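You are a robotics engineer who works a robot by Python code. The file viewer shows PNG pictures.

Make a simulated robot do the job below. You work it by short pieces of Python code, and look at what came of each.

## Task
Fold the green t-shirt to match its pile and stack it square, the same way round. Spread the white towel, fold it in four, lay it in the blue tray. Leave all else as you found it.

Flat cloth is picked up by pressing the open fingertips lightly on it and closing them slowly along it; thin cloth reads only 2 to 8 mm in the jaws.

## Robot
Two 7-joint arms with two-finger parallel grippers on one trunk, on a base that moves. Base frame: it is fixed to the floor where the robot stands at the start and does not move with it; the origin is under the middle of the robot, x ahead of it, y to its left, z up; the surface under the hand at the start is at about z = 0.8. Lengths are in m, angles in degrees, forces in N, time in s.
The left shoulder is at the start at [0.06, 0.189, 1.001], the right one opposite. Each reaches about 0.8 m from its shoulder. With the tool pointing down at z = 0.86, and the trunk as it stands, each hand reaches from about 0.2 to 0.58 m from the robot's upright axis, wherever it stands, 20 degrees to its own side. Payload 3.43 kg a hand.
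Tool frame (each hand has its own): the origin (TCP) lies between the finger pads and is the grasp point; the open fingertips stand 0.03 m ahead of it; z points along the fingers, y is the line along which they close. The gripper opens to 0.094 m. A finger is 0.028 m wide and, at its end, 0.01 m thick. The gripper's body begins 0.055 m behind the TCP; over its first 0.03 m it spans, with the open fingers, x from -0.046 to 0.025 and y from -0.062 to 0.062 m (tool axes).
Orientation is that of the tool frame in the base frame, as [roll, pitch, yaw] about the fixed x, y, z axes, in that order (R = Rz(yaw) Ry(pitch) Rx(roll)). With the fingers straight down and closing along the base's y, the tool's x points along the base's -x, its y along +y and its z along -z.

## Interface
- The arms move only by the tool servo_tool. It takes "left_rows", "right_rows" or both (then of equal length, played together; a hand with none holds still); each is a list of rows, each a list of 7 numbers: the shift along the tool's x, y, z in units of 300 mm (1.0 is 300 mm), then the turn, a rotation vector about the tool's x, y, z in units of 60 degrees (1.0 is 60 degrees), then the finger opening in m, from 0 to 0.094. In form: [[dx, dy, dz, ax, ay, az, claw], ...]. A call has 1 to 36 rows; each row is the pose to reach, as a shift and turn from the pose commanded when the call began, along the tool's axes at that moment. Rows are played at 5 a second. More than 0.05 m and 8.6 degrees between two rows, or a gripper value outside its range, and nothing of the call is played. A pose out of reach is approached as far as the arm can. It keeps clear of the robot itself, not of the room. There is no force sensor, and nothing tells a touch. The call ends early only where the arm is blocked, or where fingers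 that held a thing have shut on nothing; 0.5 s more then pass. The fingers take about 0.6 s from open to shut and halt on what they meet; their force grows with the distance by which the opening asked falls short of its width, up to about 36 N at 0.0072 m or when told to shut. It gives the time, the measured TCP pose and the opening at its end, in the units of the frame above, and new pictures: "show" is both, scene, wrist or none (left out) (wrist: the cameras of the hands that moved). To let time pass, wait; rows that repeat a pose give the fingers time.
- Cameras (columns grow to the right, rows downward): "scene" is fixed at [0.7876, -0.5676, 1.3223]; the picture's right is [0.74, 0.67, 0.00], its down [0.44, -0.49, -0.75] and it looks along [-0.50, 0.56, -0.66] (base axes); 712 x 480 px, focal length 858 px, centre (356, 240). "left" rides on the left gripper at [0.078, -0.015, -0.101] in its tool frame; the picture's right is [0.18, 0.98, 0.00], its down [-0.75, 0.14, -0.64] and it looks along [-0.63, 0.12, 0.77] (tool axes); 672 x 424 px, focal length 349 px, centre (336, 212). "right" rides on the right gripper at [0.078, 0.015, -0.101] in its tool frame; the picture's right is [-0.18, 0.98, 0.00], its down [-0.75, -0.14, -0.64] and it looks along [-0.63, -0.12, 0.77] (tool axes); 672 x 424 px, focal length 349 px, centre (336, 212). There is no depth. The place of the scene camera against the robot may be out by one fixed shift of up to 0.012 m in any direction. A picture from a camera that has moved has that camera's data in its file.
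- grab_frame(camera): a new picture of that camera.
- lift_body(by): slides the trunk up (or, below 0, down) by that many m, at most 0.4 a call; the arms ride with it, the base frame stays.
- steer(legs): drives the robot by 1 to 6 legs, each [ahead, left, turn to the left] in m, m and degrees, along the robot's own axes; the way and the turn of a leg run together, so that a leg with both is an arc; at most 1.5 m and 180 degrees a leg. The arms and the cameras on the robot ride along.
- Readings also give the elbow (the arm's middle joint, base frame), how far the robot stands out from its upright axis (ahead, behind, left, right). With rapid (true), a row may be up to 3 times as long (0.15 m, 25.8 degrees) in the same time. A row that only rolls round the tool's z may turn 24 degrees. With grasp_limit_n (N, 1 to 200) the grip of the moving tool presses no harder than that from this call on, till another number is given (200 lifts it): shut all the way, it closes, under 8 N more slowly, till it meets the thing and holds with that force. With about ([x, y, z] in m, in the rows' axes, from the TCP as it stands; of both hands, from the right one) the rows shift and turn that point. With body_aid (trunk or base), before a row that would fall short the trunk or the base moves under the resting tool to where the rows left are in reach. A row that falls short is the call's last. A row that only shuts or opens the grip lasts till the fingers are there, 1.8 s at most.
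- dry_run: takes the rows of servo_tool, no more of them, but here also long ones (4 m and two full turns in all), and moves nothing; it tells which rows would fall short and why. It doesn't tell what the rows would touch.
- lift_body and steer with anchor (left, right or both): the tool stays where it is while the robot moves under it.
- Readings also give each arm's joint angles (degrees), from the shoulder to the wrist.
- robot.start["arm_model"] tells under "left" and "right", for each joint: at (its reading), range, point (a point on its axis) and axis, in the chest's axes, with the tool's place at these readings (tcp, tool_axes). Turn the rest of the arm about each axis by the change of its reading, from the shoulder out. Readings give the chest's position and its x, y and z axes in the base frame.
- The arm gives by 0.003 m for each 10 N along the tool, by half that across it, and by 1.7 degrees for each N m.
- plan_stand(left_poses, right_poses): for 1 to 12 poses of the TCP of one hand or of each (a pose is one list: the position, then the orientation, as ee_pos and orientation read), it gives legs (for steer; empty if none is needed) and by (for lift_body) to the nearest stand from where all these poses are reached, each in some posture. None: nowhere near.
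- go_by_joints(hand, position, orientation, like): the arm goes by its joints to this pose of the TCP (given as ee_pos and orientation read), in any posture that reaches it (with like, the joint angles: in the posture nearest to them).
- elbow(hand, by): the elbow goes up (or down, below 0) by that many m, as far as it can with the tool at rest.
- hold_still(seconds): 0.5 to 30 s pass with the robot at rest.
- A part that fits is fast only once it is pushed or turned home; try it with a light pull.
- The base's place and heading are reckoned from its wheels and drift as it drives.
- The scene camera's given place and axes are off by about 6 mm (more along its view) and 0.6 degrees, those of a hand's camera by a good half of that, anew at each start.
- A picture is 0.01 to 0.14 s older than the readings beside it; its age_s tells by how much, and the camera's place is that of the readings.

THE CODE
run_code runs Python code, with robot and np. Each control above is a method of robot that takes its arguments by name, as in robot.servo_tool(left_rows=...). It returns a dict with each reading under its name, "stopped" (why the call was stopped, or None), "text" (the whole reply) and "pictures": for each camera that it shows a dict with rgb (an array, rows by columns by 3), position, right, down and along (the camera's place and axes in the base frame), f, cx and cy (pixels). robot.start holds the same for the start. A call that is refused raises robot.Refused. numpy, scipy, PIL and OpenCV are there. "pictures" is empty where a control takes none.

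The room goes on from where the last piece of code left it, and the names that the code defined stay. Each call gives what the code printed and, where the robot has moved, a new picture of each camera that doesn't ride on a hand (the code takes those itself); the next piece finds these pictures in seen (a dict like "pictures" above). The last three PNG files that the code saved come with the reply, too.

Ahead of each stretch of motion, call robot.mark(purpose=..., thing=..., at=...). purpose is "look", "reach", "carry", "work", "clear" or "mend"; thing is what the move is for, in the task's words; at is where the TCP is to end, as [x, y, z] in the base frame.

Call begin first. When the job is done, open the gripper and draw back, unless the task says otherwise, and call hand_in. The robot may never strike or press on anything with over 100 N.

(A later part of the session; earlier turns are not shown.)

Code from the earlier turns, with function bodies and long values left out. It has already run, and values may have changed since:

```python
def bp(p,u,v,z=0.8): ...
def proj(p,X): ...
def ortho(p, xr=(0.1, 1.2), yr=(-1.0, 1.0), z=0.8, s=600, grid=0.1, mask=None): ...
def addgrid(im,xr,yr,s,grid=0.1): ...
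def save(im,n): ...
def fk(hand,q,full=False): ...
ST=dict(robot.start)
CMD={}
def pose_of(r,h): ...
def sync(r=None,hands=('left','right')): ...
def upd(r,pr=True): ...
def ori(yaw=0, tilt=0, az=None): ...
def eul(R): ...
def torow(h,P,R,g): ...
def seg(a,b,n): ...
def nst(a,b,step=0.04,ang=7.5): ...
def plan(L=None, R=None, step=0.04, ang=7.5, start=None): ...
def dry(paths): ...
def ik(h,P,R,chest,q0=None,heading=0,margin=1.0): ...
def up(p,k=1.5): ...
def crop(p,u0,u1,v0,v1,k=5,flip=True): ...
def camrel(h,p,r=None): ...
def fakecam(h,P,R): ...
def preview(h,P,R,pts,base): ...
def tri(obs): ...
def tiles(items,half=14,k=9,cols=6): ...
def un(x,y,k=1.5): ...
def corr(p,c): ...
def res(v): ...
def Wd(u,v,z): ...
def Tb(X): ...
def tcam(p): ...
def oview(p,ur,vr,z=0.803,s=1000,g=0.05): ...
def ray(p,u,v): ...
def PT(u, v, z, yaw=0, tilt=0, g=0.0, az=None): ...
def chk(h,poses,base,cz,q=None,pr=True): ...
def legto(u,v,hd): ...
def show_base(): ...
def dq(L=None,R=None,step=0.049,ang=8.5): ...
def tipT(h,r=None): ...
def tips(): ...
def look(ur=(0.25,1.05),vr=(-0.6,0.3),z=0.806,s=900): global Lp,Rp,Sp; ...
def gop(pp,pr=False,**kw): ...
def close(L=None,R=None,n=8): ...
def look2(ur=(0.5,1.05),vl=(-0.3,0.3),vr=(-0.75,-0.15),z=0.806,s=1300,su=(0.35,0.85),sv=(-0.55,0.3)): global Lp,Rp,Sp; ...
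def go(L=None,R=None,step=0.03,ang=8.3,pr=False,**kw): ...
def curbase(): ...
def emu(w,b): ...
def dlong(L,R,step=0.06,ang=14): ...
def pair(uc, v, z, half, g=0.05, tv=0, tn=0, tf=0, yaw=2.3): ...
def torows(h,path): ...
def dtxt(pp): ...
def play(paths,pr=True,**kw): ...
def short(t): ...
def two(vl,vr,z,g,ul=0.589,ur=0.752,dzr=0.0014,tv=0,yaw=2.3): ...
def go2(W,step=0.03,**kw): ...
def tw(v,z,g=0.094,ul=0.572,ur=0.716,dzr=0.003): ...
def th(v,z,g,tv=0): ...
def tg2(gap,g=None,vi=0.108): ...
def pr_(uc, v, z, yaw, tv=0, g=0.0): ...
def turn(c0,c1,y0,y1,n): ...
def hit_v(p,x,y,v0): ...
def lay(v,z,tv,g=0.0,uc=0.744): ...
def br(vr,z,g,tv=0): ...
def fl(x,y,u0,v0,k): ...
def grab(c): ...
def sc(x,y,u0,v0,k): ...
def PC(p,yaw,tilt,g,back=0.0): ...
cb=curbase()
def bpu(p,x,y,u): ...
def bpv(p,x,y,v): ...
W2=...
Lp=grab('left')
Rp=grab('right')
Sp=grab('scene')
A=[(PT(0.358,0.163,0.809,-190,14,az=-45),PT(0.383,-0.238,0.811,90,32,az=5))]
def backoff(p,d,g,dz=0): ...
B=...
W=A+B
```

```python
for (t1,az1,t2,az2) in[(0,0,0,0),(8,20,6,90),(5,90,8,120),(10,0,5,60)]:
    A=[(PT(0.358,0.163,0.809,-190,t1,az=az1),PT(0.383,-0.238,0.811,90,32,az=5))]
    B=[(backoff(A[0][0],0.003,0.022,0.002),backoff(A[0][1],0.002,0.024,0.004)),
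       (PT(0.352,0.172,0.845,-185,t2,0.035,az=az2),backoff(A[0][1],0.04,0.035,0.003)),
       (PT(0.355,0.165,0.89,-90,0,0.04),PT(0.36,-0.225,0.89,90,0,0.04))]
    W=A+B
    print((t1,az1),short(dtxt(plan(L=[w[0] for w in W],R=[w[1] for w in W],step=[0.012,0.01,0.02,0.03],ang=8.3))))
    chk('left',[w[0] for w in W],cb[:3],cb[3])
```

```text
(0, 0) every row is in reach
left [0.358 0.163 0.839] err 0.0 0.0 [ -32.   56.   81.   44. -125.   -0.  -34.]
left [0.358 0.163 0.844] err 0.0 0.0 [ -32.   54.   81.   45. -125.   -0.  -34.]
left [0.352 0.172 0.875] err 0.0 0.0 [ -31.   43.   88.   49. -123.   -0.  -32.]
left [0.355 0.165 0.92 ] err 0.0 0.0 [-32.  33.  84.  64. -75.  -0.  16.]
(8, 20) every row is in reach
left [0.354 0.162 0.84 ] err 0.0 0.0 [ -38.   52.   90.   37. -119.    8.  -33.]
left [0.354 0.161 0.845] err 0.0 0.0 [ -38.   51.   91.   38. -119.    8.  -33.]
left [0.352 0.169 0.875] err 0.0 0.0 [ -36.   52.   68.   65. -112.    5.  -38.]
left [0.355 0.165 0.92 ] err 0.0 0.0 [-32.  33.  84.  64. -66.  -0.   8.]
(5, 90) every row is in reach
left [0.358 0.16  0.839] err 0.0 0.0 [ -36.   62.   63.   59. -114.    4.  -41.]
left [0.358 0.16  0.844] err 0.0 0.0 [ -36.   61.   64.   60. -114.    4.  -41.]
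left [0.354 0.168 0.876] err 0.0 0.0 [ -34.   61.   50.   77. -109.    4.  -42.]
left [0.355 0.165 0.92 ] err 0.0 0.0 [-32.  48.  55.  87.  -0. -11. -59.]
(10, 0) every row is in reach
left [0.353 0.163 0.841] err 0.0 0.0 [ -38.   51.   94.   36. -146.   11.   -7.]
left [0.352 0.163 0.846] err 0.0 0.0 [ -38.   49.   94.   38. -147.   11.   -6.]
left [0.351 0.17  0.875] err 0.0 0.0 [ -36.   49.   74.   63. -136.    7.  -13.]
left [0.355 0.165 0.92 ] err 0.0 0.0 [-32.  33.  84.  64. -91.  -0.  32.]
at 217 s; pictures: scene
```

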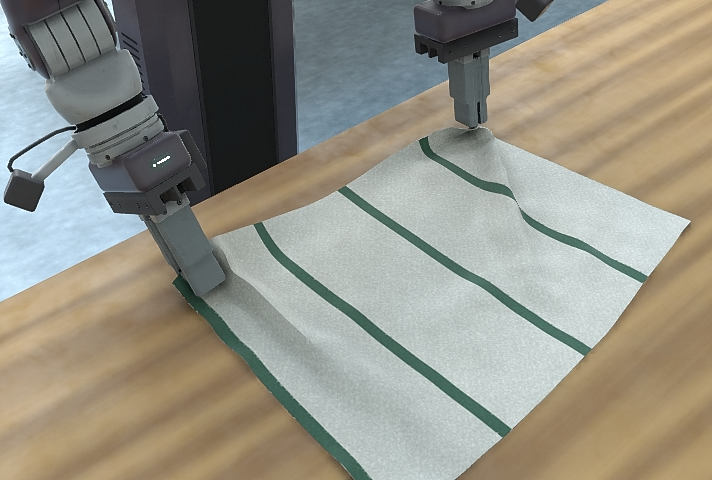

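```python
A=[(PT(0.358,0.163,0.809,-190,3,az=90),PT(0.383,-0.238,0.811,90,32,az=5))]
robot.mark(purpose='work',thing='spread the white towel',at=[float(x) for x in A[0][0][0]])
ok=go2(A,step=0.012)
Sp0=grab('scene')
if ok:
    B=[(backoff(A[0][0],0.003,0.022,0.002),backoff(A[0][1],0.002,0.024,0.004)),
       (PT(0.352,0.172,0.84,-185,4,0.035,az=100),backoff(A[0][1],0.04,0.035,0.003)),
       (PT(0.355,0.165,0.885,-90,0,0.04),PT(0.36,-0.225,0.885,90,0,0.04))]
    robot.mark(purpose='clear',thing='white towel, spread',at=[float(x) for x in B[-1][0][0]])
    go2([B[0],B[0]]+B[1:],step=[0.003,0.01,0.015,0.03])
Lp=grab('left');Rp=grab('right');Sp=grab('scene')
save(np.hstack([up(Lp,1.2),up(Rp,1.2)]),'l.png');save(oview(Sp,(0.28,0.78),(-0.35,0.3),0.803,1500),'o.png')
```

```text
rows 3 (1, 1) t 217.9 stopped None
tips [0.3609 0.1595 0.8133] [ 0.3808 -0.2301  0.8068] w 0.002 0.0062
q [-33.3, 57.2, 75.0, 49.6, -123.1, 2.1, -33.7] [54.8, 70.4, 66.8, 59.1, -42.8, -42.2, -106.0]
rows 18 (1, 1) t 222.1 stopped None
tips [0.3539 0.1664 0.8848] [ 0.3596 -0.2207  0.8836] w 0.041 0.0382
q [-31.3, 32.9, 86.7, 60.3, -70.6, 0.1, 11.8] [32.8, 40.9, 72.2, 71.5, -2.6, -4.7, -120.2]
at 222 s; pictures: scene, l.png, o.png
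```

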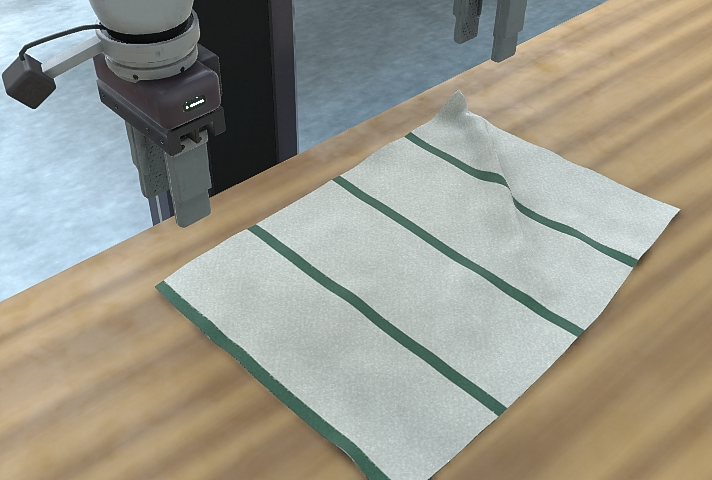

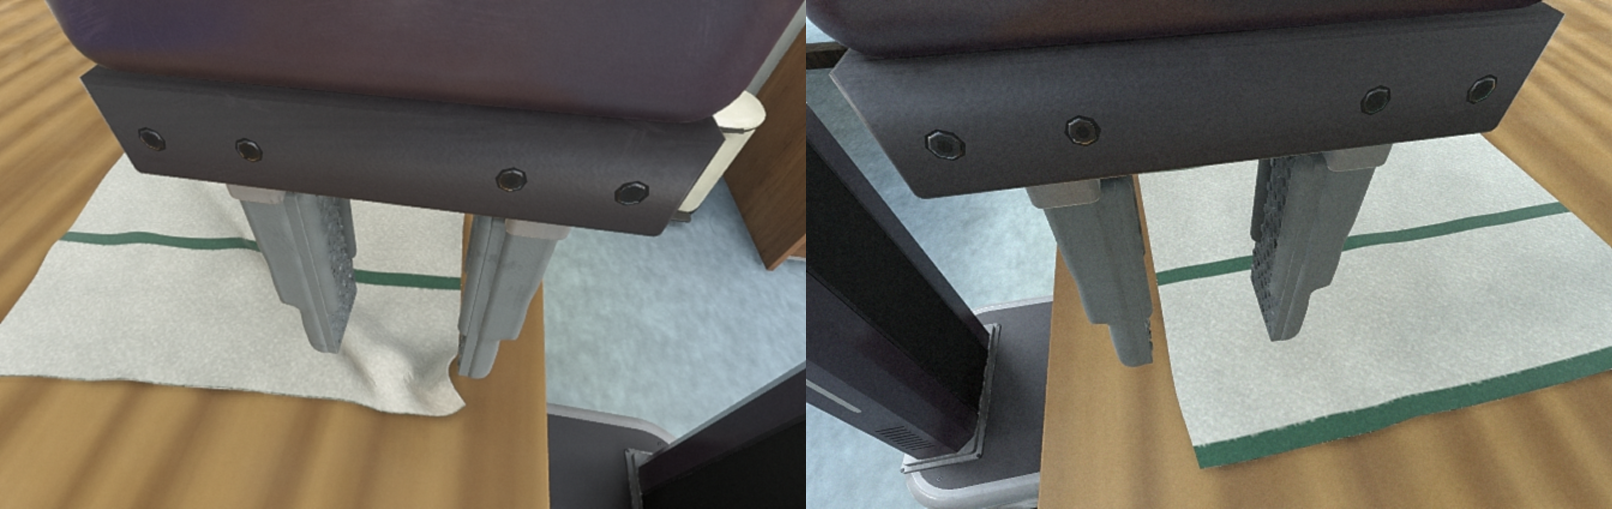

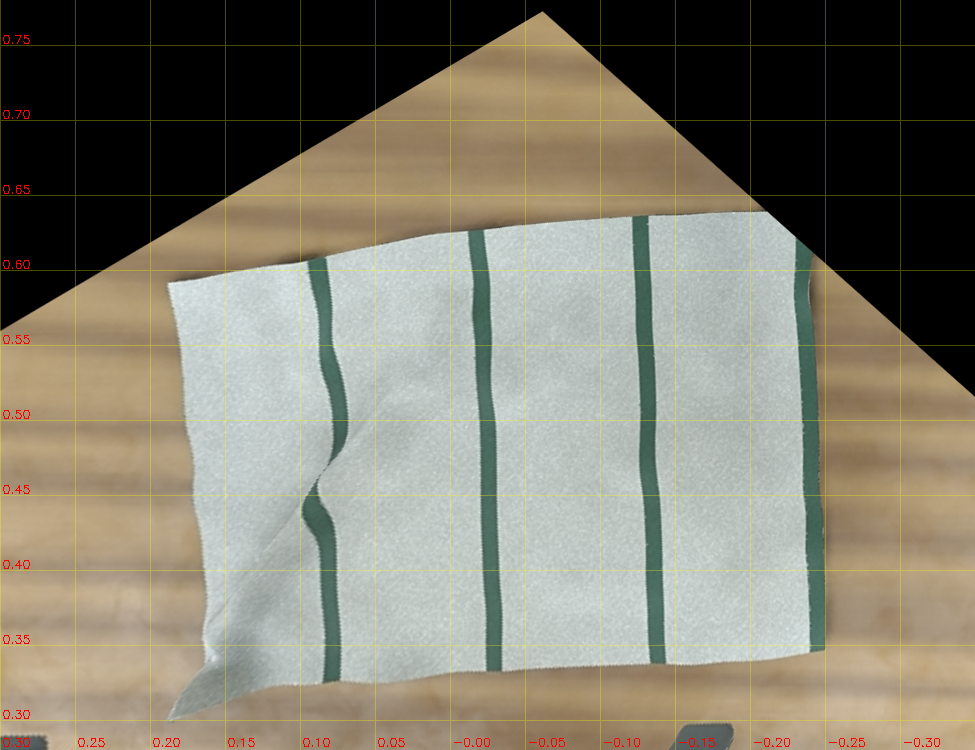

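```python
S=[PT(0.45,0.152,0.865,-90,0,0.06),PT(0.522,0.145,0.825,-90,0,0.07),PT(0.525,0.146,0.8025,-90,0,0.07),PT(0.549,0.169,0.8025,-90,0,0.07),PT(0.551,0.171,0.83,-90,0,0.07),PT(0.44,0.17,0.875,-90,0,0.05),PT(0.345,0.168,0.88,-90,0,0.04)]
print(short(dtxt(plan(L=S,step=[0.03,0.03,0.01,0.008,0.02,0.035,0.035]))))
chk('left',S,cb[:3],cb[3]);
robot.mark(purpose='work',thing='smooth the white towel',at=[float(x) for x in S[3][0]])
ok=go(L=S,step=[0.035,0.03,0.01,0.008,0.02,0.035,0.035])
Lp=grab('left');Rp=grab('right');Sp=grab('scene')
save(np.hstack([up(Lp,1.2),up(Rp,1.2)]),'l.png');save(oview(Sp,(0.28,0.78),(-0.35,0.3),0.803,1500),'o.png')
```

```text
every row is in reach
left [0.45  0.152 0.895] err 0.0 0.0 [-25.  50.  71.  46.  -0.  13. -65.]
left [0.522 0.145 0.855] err 0.0 0.0 [-22.  73.  52.  32.  -0.  24. -68.]
left [0.525 0.146 0.832] err 0.0 0.0 [-22.  80.  47.  28.  -0.  25. -69.]
left [0.549 0.169 0.832] err 0.0 0.0 [-18.  83.  43.  26.  -0.  28. -73.]
left [0.551 0.171 0.86 ] err 0.0 0.0 [-17.  75.  47.  30.  -0.  28. -73.]
left [0.44  0.17  0.905] err 0.0 0.0 [-23.  47.  69.  55.  -0.   9. -67.]
left [0.345 0.168 0.91 ] err 0.0 0.0 [-33.  37.  80.  67.  -0.  -4. -58.]
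rows 23 (1, 1) t 228.6 stopped None
tips [0.3443 0.1709 0.8794] [ 0.36   -0.2203  0.8836] w 0.0404 0.0382
q [-31.5, 70.5, 17.5, 116.2, -0.3, -24.6, -58.6] [32.8, 39.4, 68.9, 77.1, -2.1, -5.6, -120.6]
at 229 s; pictures: scene, l.png, o.png
```

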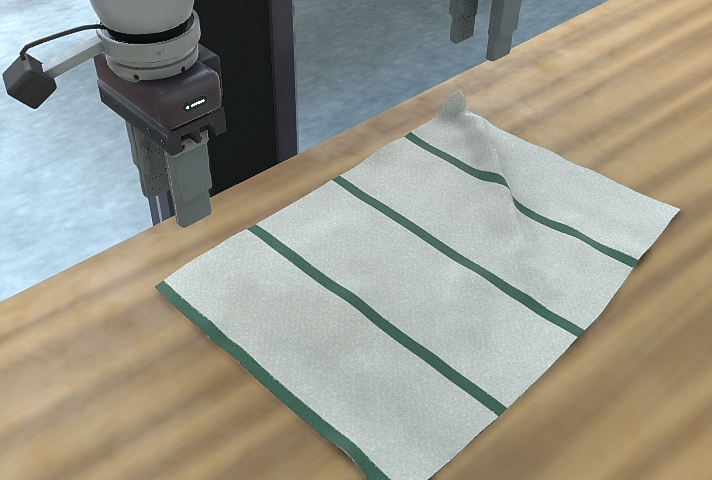

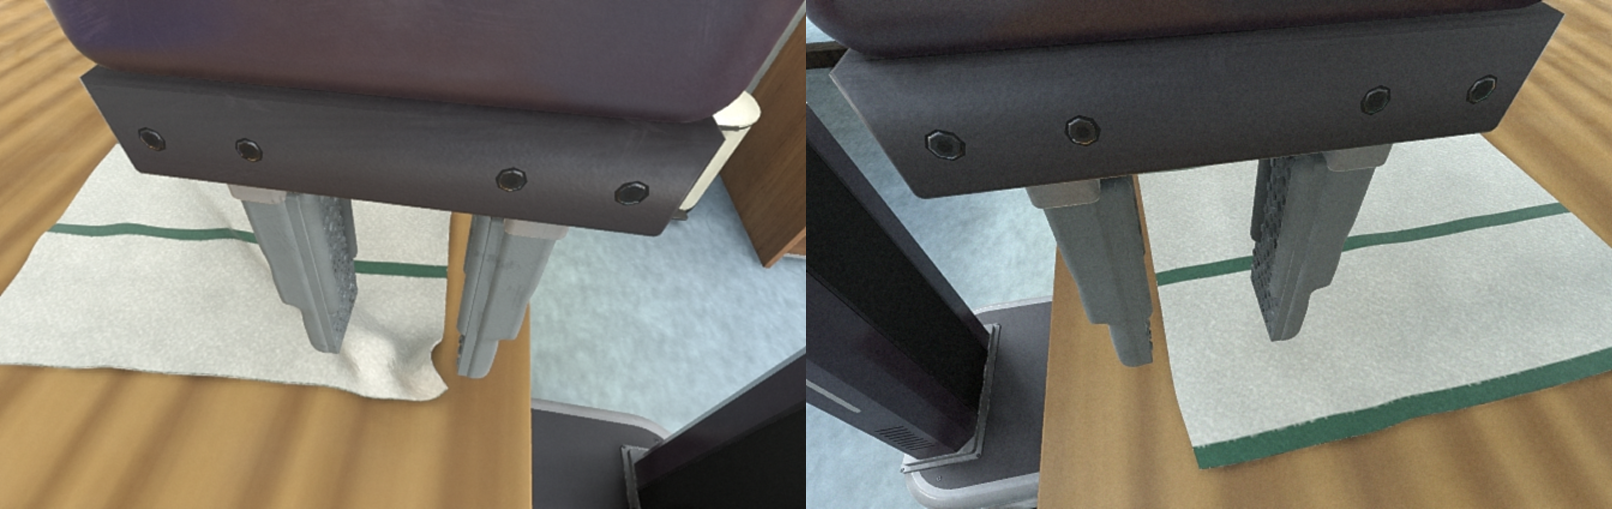

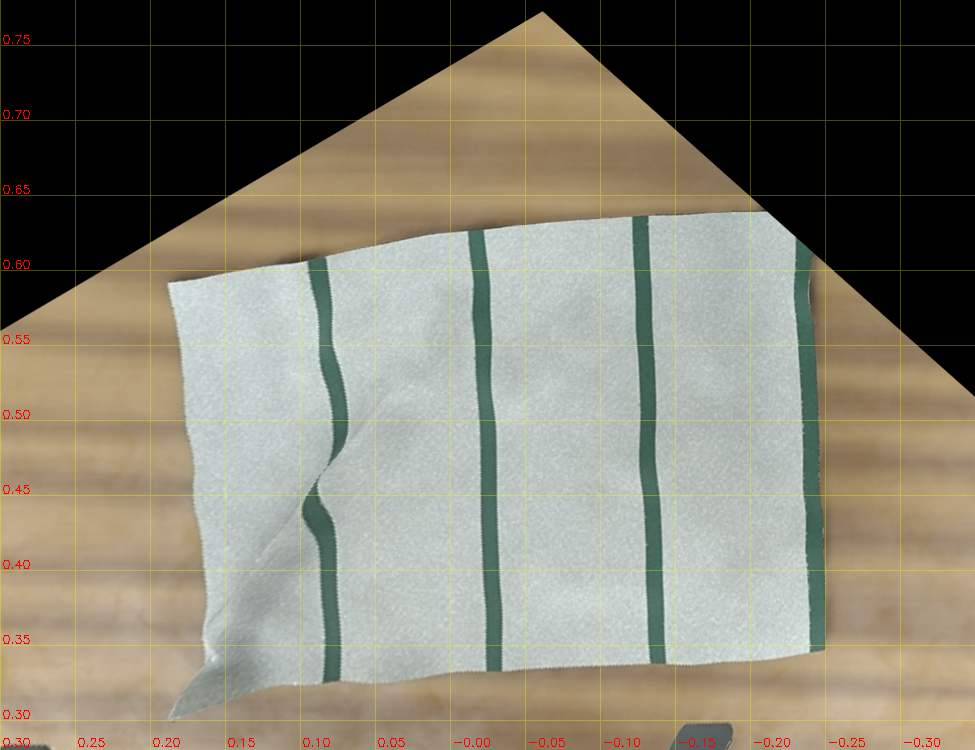

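```python
S=[PT(0.45,0.152,0.86,-90,0,0.06),PT(0.522,0.145,0.822,-90,0,0.07),PT(0.525,0.146,0.798,-90,0,0.07)]
robot.mark(purpose='mend',thing='smooth the white towel',at=[float(x) for x in S[2][0]])
ok=go(L=S,step=[0.035,0.03,0.009])
Lp=grab('left');Sp=grab('scene')
save(up(Lp,1.5),'l.png');save(crop(Sp,400,712,60,300,4,False),'s.png')
```

```text
rows 10 (1, 1) t 230.9 stopped None
tips [0.5237 0.1481 0.8019] [ 0.3586 -0.2206  0.8838] w 0.0702 0.0382
q [-20.9, 93.3, 1.9, 72.9, 0.2, 11.9, -69.7] [32.9, 39.5, 68.9, 77.1, -2.2, -5.7, -120.6]
at 231 s; pictures: scene, l.png, s.png
```

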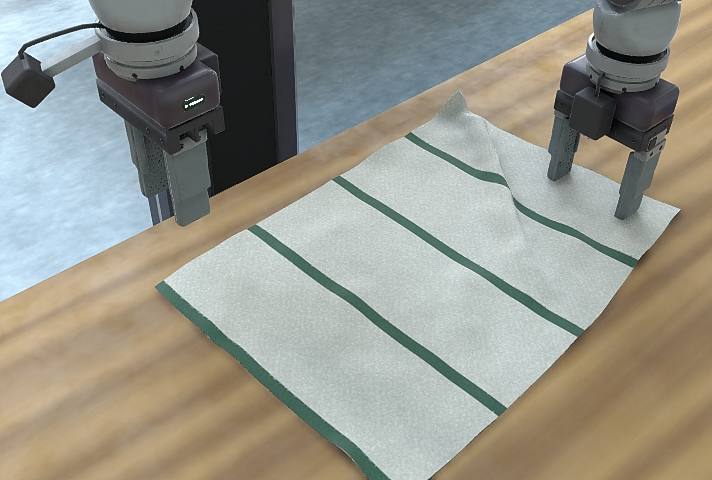

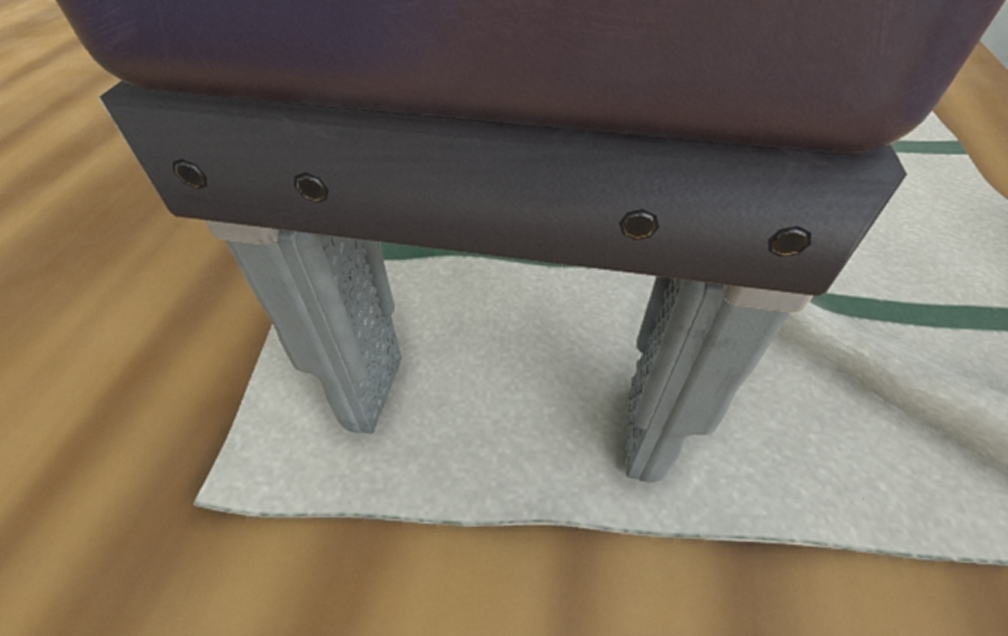

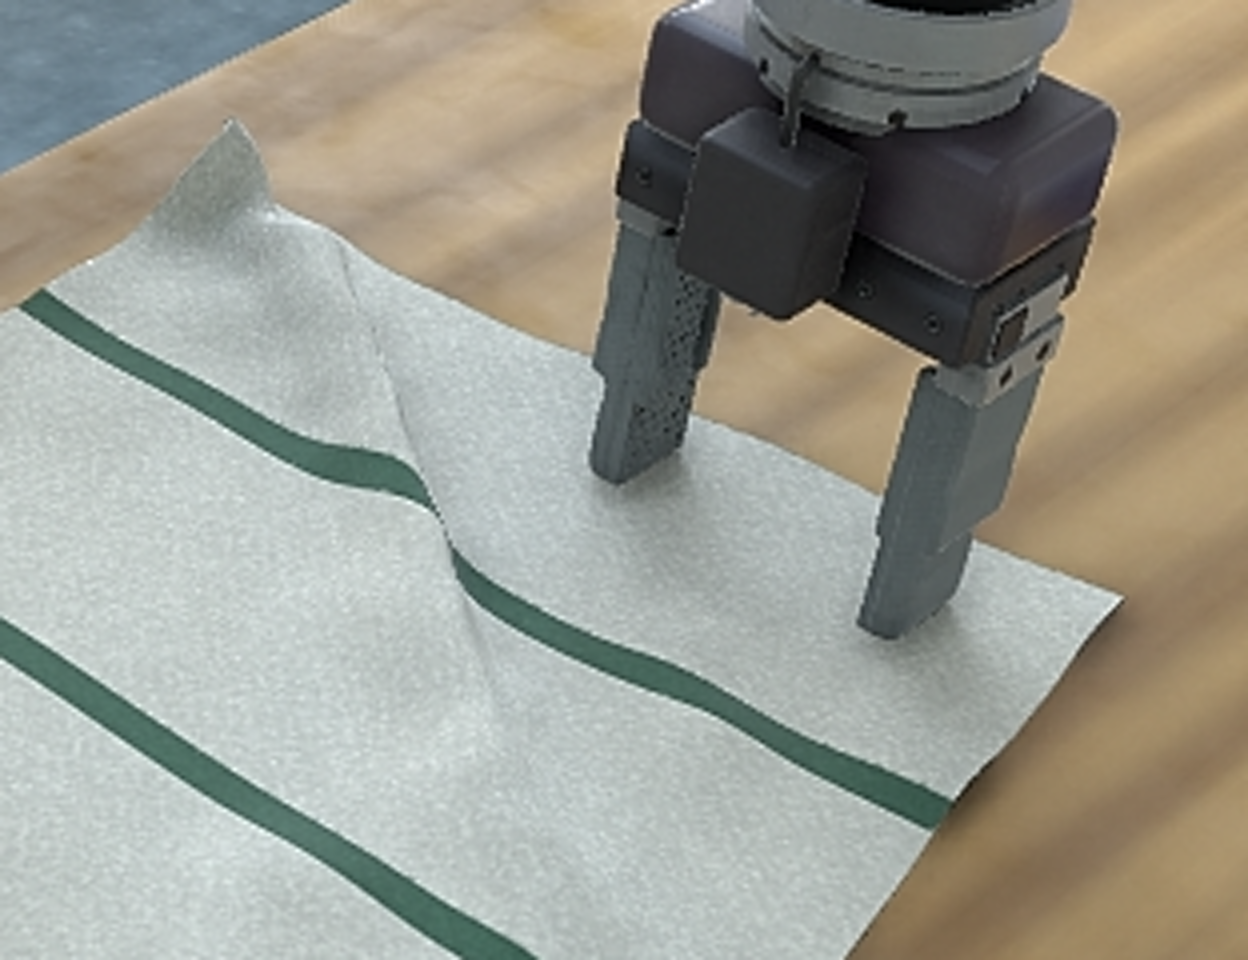

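```python
S=[PT(0.549,0.168,0.799,-90,0,0.07)]
robot.mark(purpose='work',thing='smooth the white towel',at=[float(x) for x in S[0][0]])
ok=go(L=S,step=0.008)
Sp=grab('scene'); save(oview(Sp,(0.28,0.78),(-0.35,0.3),0.803,1500),'o.png')
Lp=grab('left'); save(up(Lp,1.5),'l.png')
```

```text
rows 5 (1, 1) t 232.4 stopped None
tips [0.5484 0.1695 0.802 ] [ 0.359  -0.2207  0.8838] w 0.0702 0.0382
q [-17.0, 95.1, 0.4, 68.8, 0.5, 15.6, -74.0] [32.8, 39.4, 68.9, 77.2, -2.2, -5.7, -120.6]
at 232 s; pictures: scene, o.png, l.png
```

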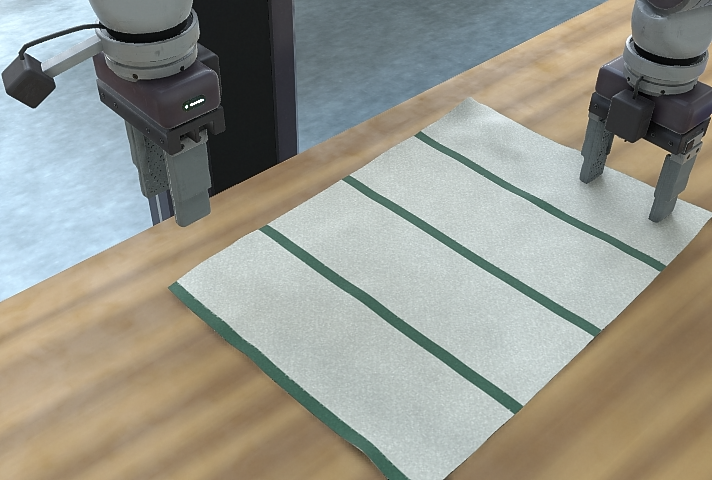

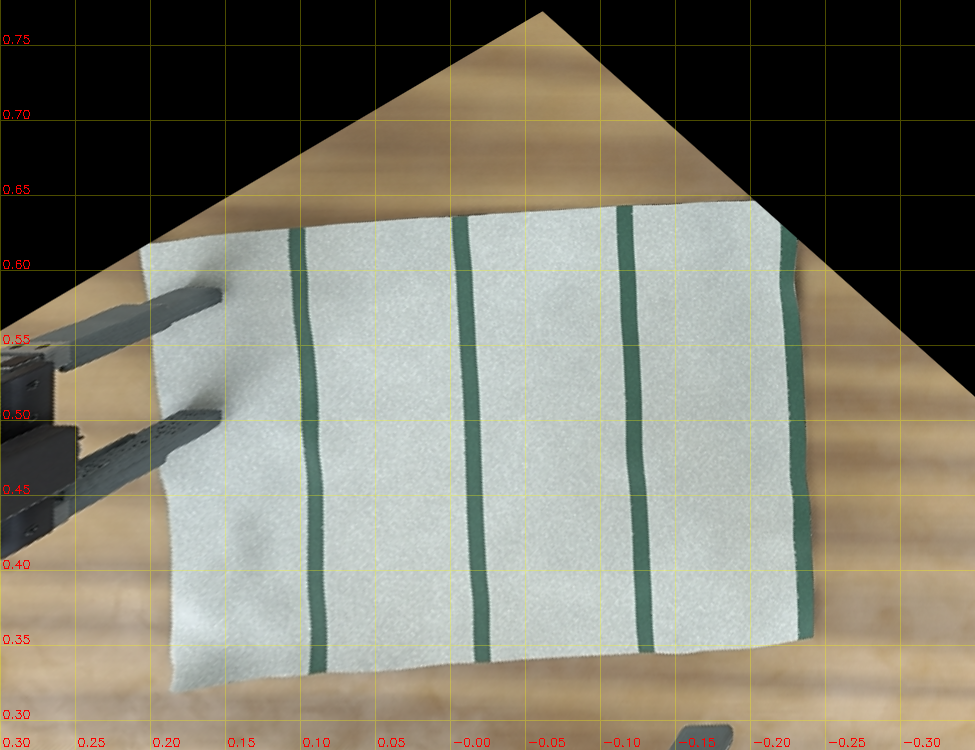

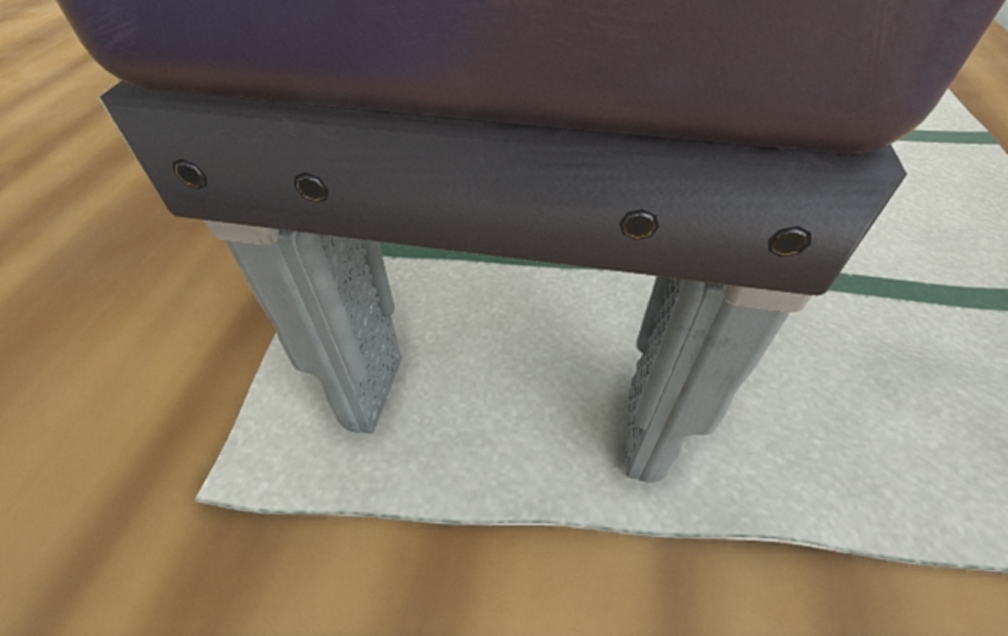

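```python
Ls=[PT(0.548,0.168,0.83,-90,0,0.07),PT(0.45,0.167,0.865,-88,0,0.055),PT(0.338,0.165,0.845,-86,0,0.04)]
r0=CMD['right']
Rs=[r0,PT(0.362,-0.222,0.87,92,0,0.04),PT(0.364,-0.22,0.845,94,0,0.04)]
robot.mark(purpose='reach',thing='near corners of the white towel',at=[float(x) for x in Ls[-1][0]])
go(L=Ls,R=Rs,step=[0.015,0.035,0.035])
Lp=grab('left');Rp=grab('right');Sp=grab('scene')
save(np.hstack([up(Lp,1.2),up(Rp,1.2)]),'l.png')
save(np.hstack([oview(Lp,(0.28,0.48),(0.08,0.24),0.803,4000,0.02),oview(Rp,(0.28,0.48),(-0.28,-0.12),0.803,4000,0.02)]),'o.png')
save(oview(Sp,(0.28,0.78),(-0.35,0.3),0.803,1500),'s.png')
```

```text
rows 10 (1, 1) t 235.3 stopped None
tips [0.337  0.1674 0.8449] [ 0.3627 -0.2162  0.8436] w 0.0402 0.0382
q [-33.3, 82.8, 7.2, 116.5, 0.1, -26.4, -53.2] [31.5, 49.4, 67.9, 68.8, -1.5, -6.1, -123.7]
at 235 s; pictures: scene, l.png, o.png, s.png
```

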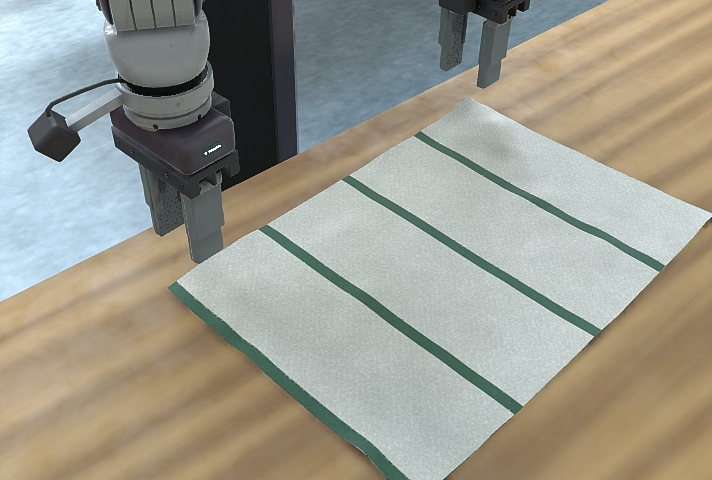

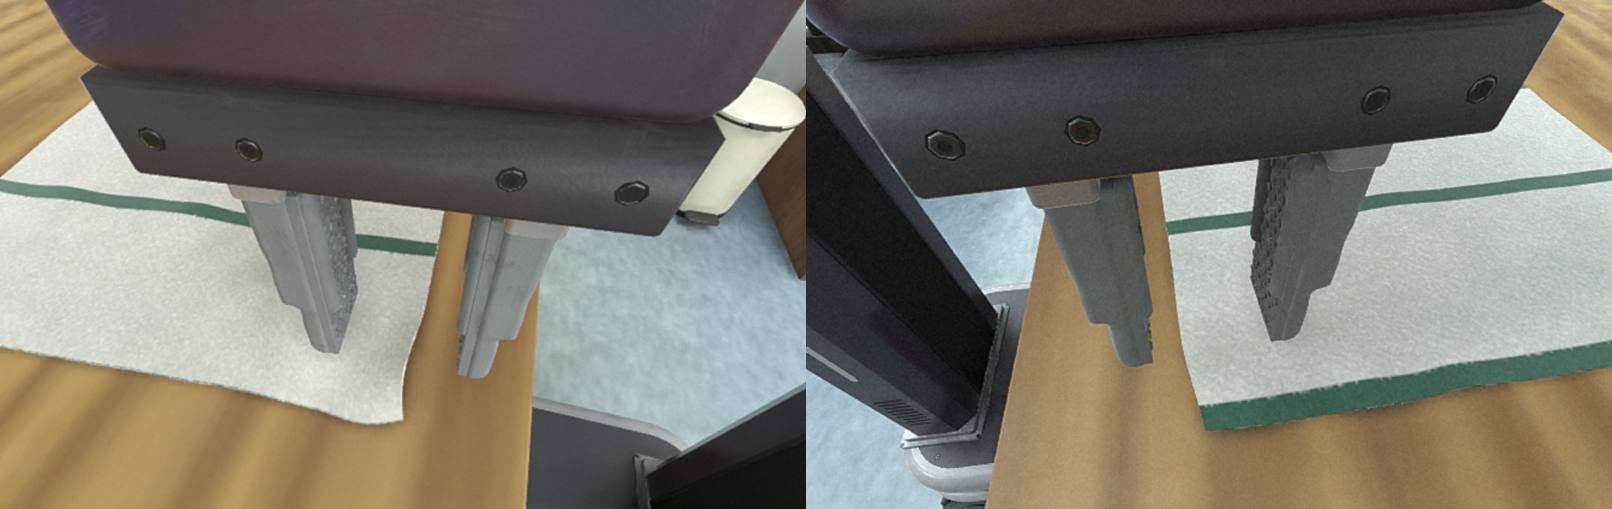

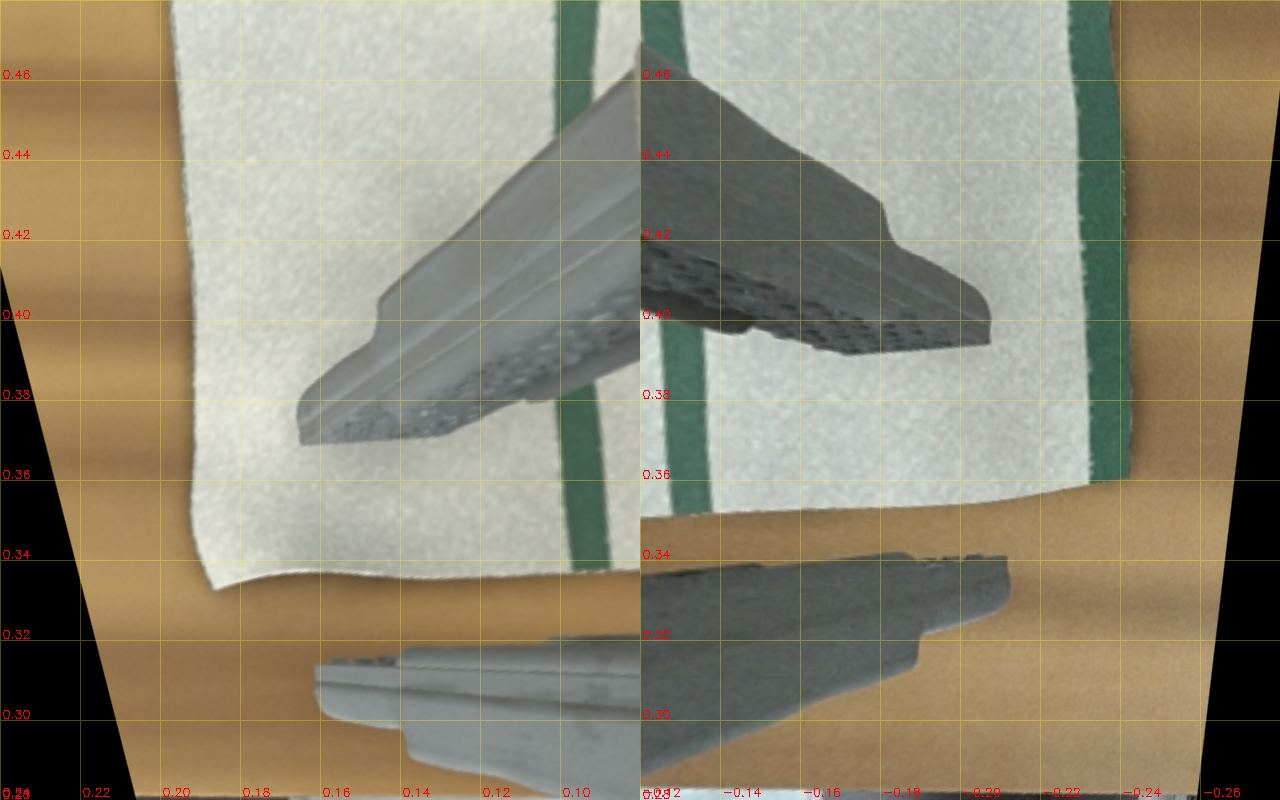

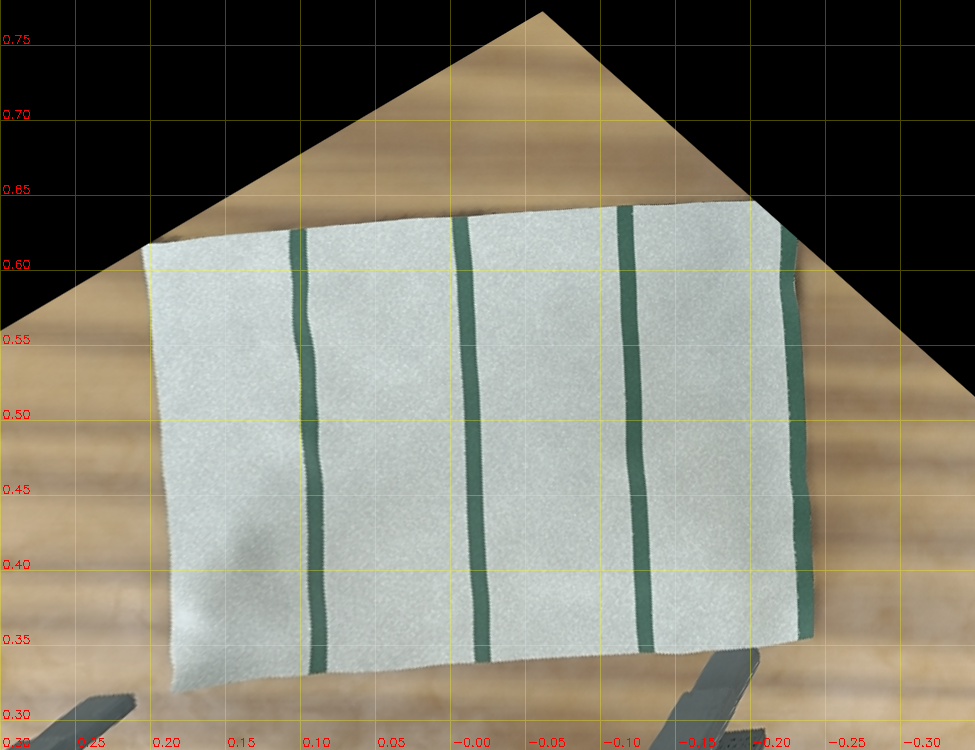

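```python
for t in(0,10,20,30):
    print('tilt',t)
    for cz in(1.36,1.26):
        chk('left',[PT(0.60,0.178,0.812,-86,t,az=184)],cb[:3],cz,q=[-15,90,10,50,0,30,-70]); chk('right',[PT(0.62,-0.205,0.812,94,t,az=184)],cb[:3],cz,q=[15,90,10,50,0,30,-100])
zc=0.7985
L0=PT(0.345,0.162,zc,-86,2,0.04,az=4); R0=PT(0.365,-0.222,zc,94,2,0.04,az=4)
robot.mark(purpose='reach',thing='near corners of the white towel',at=[float(x) for x in L0[0]])
go(L=[PT(0.345,0.162,0.815,-86,2,0.04,az=4),L0],R=[PT(0.365,-0.222,0.815,94,2,0.04,az=4),R0],step=[0.02,0.008])
Lp=grab('left');Rp=grab('right')
save(np.hstack([up(Lp,1.2),up(Rp,1.2)]),'l.png')
```

```text
tilt 0
left [0.6   0.178 0.842] err 0.0 0.0 [-15.  99.   7.  43.  -0.  31. -72.]
right [ 0.62  -0.205  0.842] err 0.0 0.0 [  15.  105.    2.   35.    0.   38. -108.]
left [0.6   0.178 0.842] err 0.0 0.0 [-15.  75.  14.  63.  -0.  28. -72.]
right [ 0.62  -0.205  0.842] err 0.0 0.0 [  15.   79.   11.   58.    0.   32. -108.]
tilt 10
left [0.605 0.178 0.842] err 3.0 1.4 [-13. 118. -12.  29.   4.  54. -75.]
right [ 0.625 -0.205  0.842] err 9.3 3.8 [  13.  119.  -12.   25.   -3.   54. -105.]
left [0.605 0.178 0.842] err 0.0 0.0 [-13.  85.   6.  51.   4.  47. -76.]
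right [ 0.625 -0.205  0.842] err 0.0 0.0 [  13.   91.    2.   43.   -4.   53. -105.]
tilt 20
left [0.61  0.179 0.84 ] err 17.4 8.9 [-12. 116. -12.  33.   6.  54. -78.]
right [ 0.63  -0.204  0.84 ] err 23.6 11.2 [  12.  117.  -12.   30.   -6.   54. -102.]
left [0.61  0.179 0.84 ] err 7.9 5.6 [-12.  97. -12.  56.   6.  54. -78.]
right [ 0.63  -0.204  0.84 ] err 11.5 7.9 [  12.   98.  -12.   52.   -6.   54. -102.]
tilt 30
left [0.615 0.179 0.838] err 30.9 16.9 [-11. 114. -12.  37.   8.  54. -80.]
right [ 0.635 -0.204  0.838] err 37.0 19.0 [  12.  115.  -12.   34.   -8.   54. -101.]
left [0.615 0.179 0.838] err 19.8 14.2 [-11.  96. -12.  57.   9.  54. -80.]
right [ 0.635 -0.204  0.838] err 23.6 16.4 [  11.   97.  -12.   54.   -9.   54. -100.]
rows 5 (1, 1) t 237.0 stopped None
tips [0.3438 0.1641 0.8003] [ 0.3644 -0.2185  0.8011] w 0.0402 0.0408
q [-34.1, 90.5, 7.0, 107.3, 2.5, -26.5, -54.5] [32.7, 60.2, 66.1, 60.7, -7.3, -8.9, -119.2]
at 237 s; pictures: scene, l.png
```

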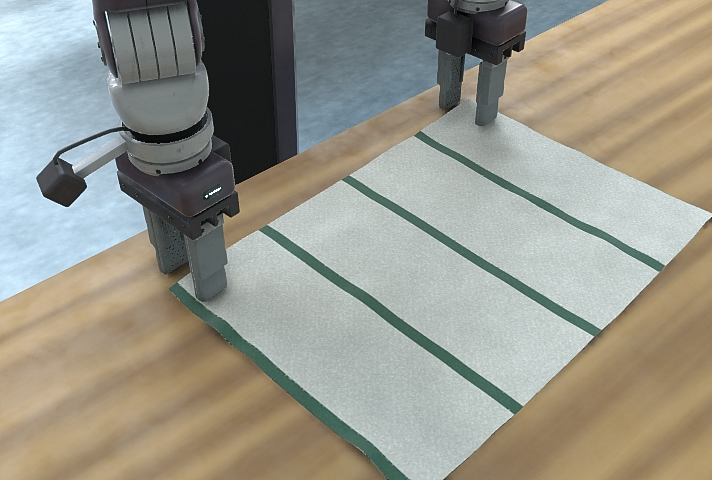

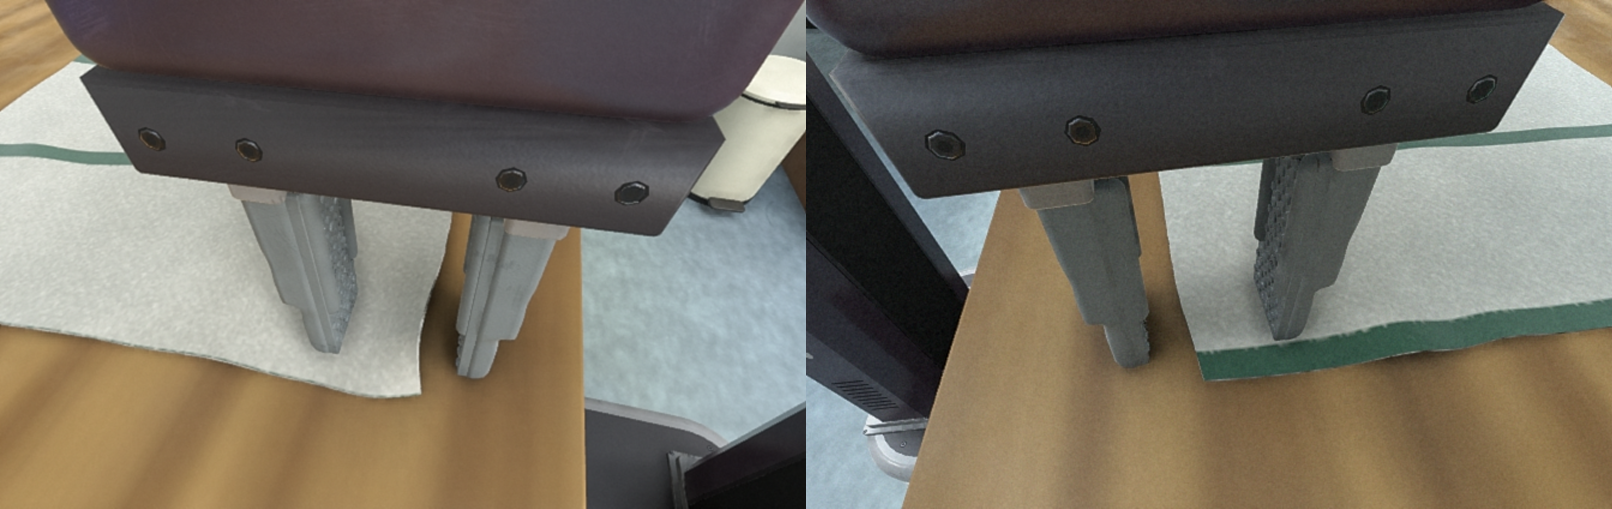

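```python
L1=PT(0.363,0.163,0.7985,-86,2,0.0,az=4); R1=PT(0.383,-0.221,0.7985,94,2,0.0,az=4)
close(L=L1,R=R1,n=8)
Lp=grab('left');Rp=grab('right')
save(np.hstack([crop(Lp,220,460,180,360,3),crop(Rp,220,460,180,360,3)]),'l.png')
```

```text
time: 239.5
left_ee_pos: [0.3748, 0.1271, 0.8318]
left_orientation: [178.1, 0.2, 87.9]
left_gripper_width: 0.0018
left_joint angles: [-31.6, 90.1, 6.2, 106.0, 2.4, -24.0, -57.0]
left_elbow: [0.424, 0.0859, 1.3008]
right_ee_pos: [0.3563, -0.2553, 0.8331]
right_orientation: [-177.9, 0.2, -91.8]
right_gripper_width: 0.0024
right_joint angles: [30.6, 61.3, 62.8, 61.1, -10.9, -7.0, -113.6]
right_elbow: [0.3401, -0.2491, 1.311]
left joints allow a turn about the tool's z of: [110.0, -230.0]
right joints allow a turn about the tool's z of: [290.0, -210.0]
trunk travel left (down, up): [-0.925, 0.065]
robot x, y, heading: [0.0971, 0.0945, -5.5]
stands out: [0.4, 0.24, 0.28, 0.42]
chest position: [0.0971, 0.0924, 1.3522]
chest axes: [[0.9951, -0.0985, -0.0007], [0.0985, 0.9951, 0.0004], [0.0006, -0.0005, 1.0]]
stopped in row 9 (right hand): the arm was blocked; the commanded pose is now the measured one
tips [0.3607 0.1649 0.8017] [ 0.3817 -0.2171  0.803 ] w 0.0018 0.0024
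at 240 s; pictures: scene, l.png
```

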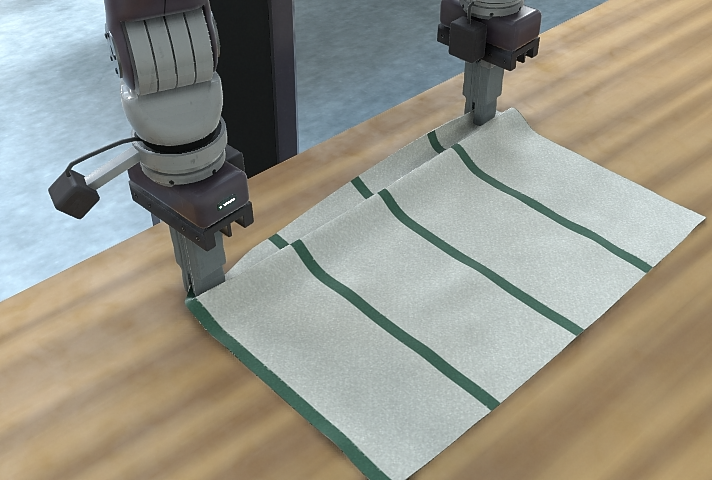

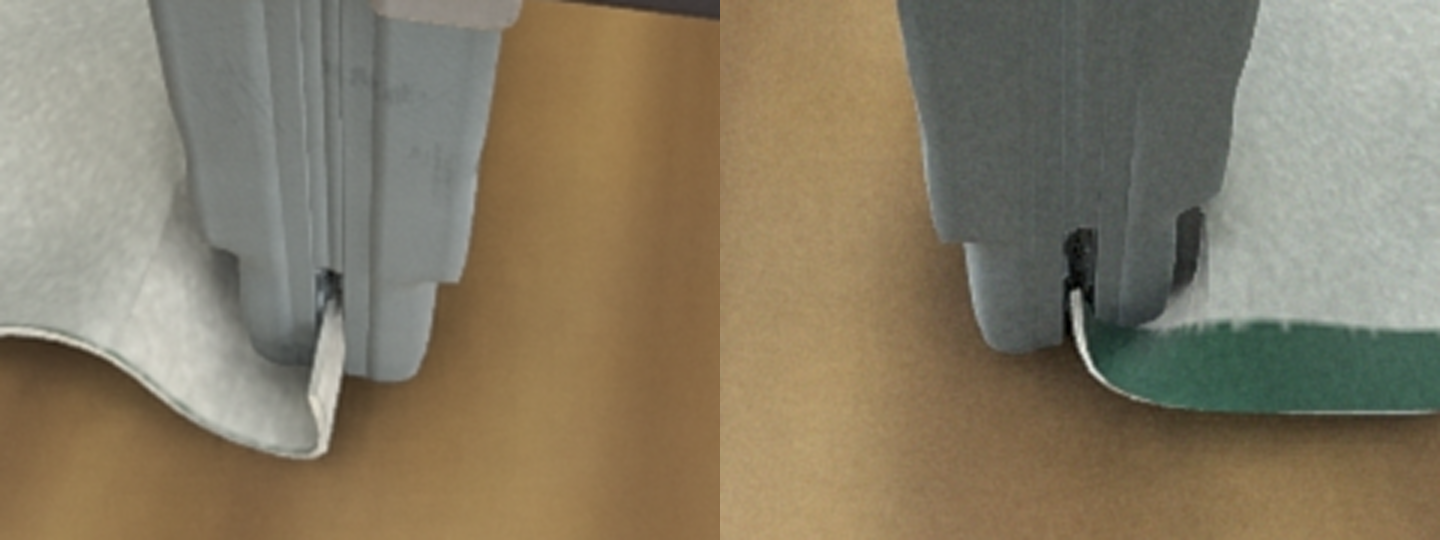

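```python
Sp=grab('scene')
save(oview(Sp,(0.28,0.78),(-0.35,0.3),0.803,1500),'s.png')
save(np.hstack([up(Lp,1.2),up(Rp,1.2)]),'l.png')
print(CMD['left'][2],CMD['right'][2])
```

```text
0.0 0.0
at 240 s; pictures: s.png, l.png
```

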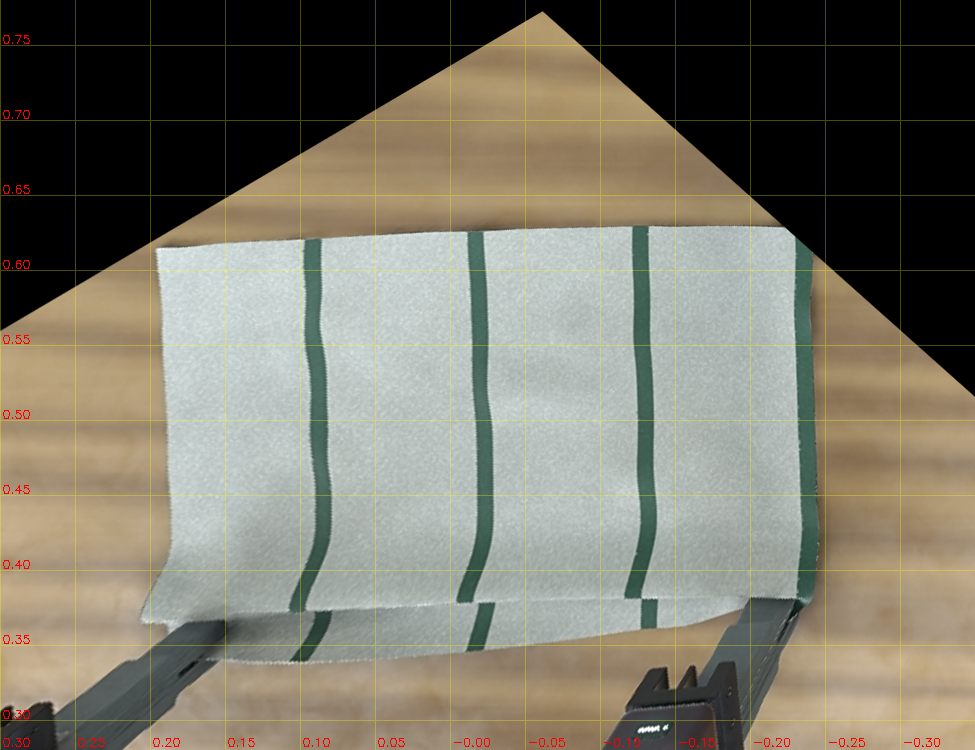

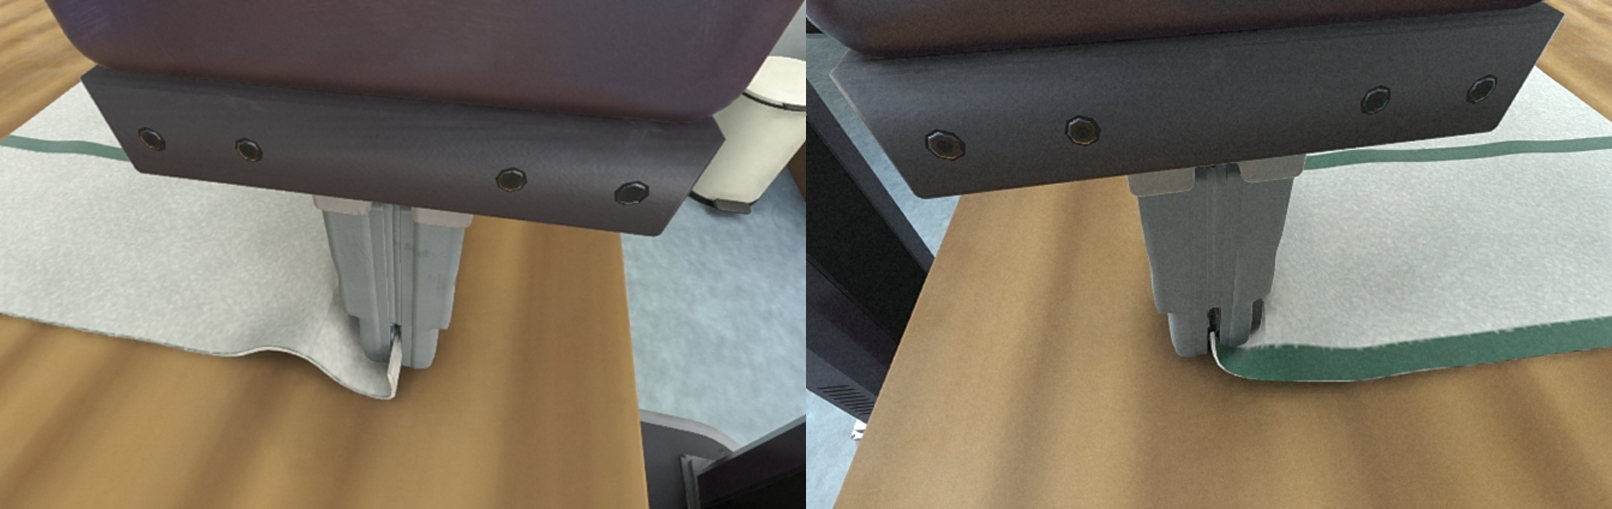

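```python
def F(f,z,t=0):
    return (PT(0.361+(0.604-0.361)*f,0.165+0.006*f,z,-86-2*f,t,az=182),PT(0.382+(0.617-0.382)*f,-0.218+0.003*f,z,94-2*f,t,az=182))
W=[F(0.01,0.825,-2),F(0.08,0.862,0),F(0.25,0.895,0),F(0.5,0.908,2),F(0.75,0.885,4),F(0.92,0.845,5),F(0.96,0.828,5)]
robot.mark(purpose='work',thing='first fold of the white towel',at=[float(x) for x in W[-1][0][0]])
go2(W,step=[0.012,0.02,0.025,0.025,0.025,0.02,0.015])
Lp=grab('left');Rp=grab('right');Sp=grab('scene')
save(np.hstack([up(Lp,1.2),up(Rp,1.2)]),'l.png')
save(np.hstack([oview(Lp,(0.44,0.68),(0.08,0.24),0.804,3500,0.02),oview(Rp,(0.44,0.68),(-0.28,-0.12),0.804,3500,0.02)]),'o.png')
save(oview(Sp,(0.28,0.78),(-0.35,0.3),0.805,1500),'s.png')
```

```text
rows 19 (1, 1) t 245.2 stopped None
tips [0.5951 0.1707 0.8265] [ 0.609  -0.2154  0.827 ] w 0.0018 0.0024
q [-14.5, 90.8, 20.8, 32.2, 2.4, 40.7, -75.4] [15.2, 99.4, 5.3, 36.8, -2.0, 43.1, -105.6]
at 245 s; pictures: scene, l.png, o.png, s.png
```

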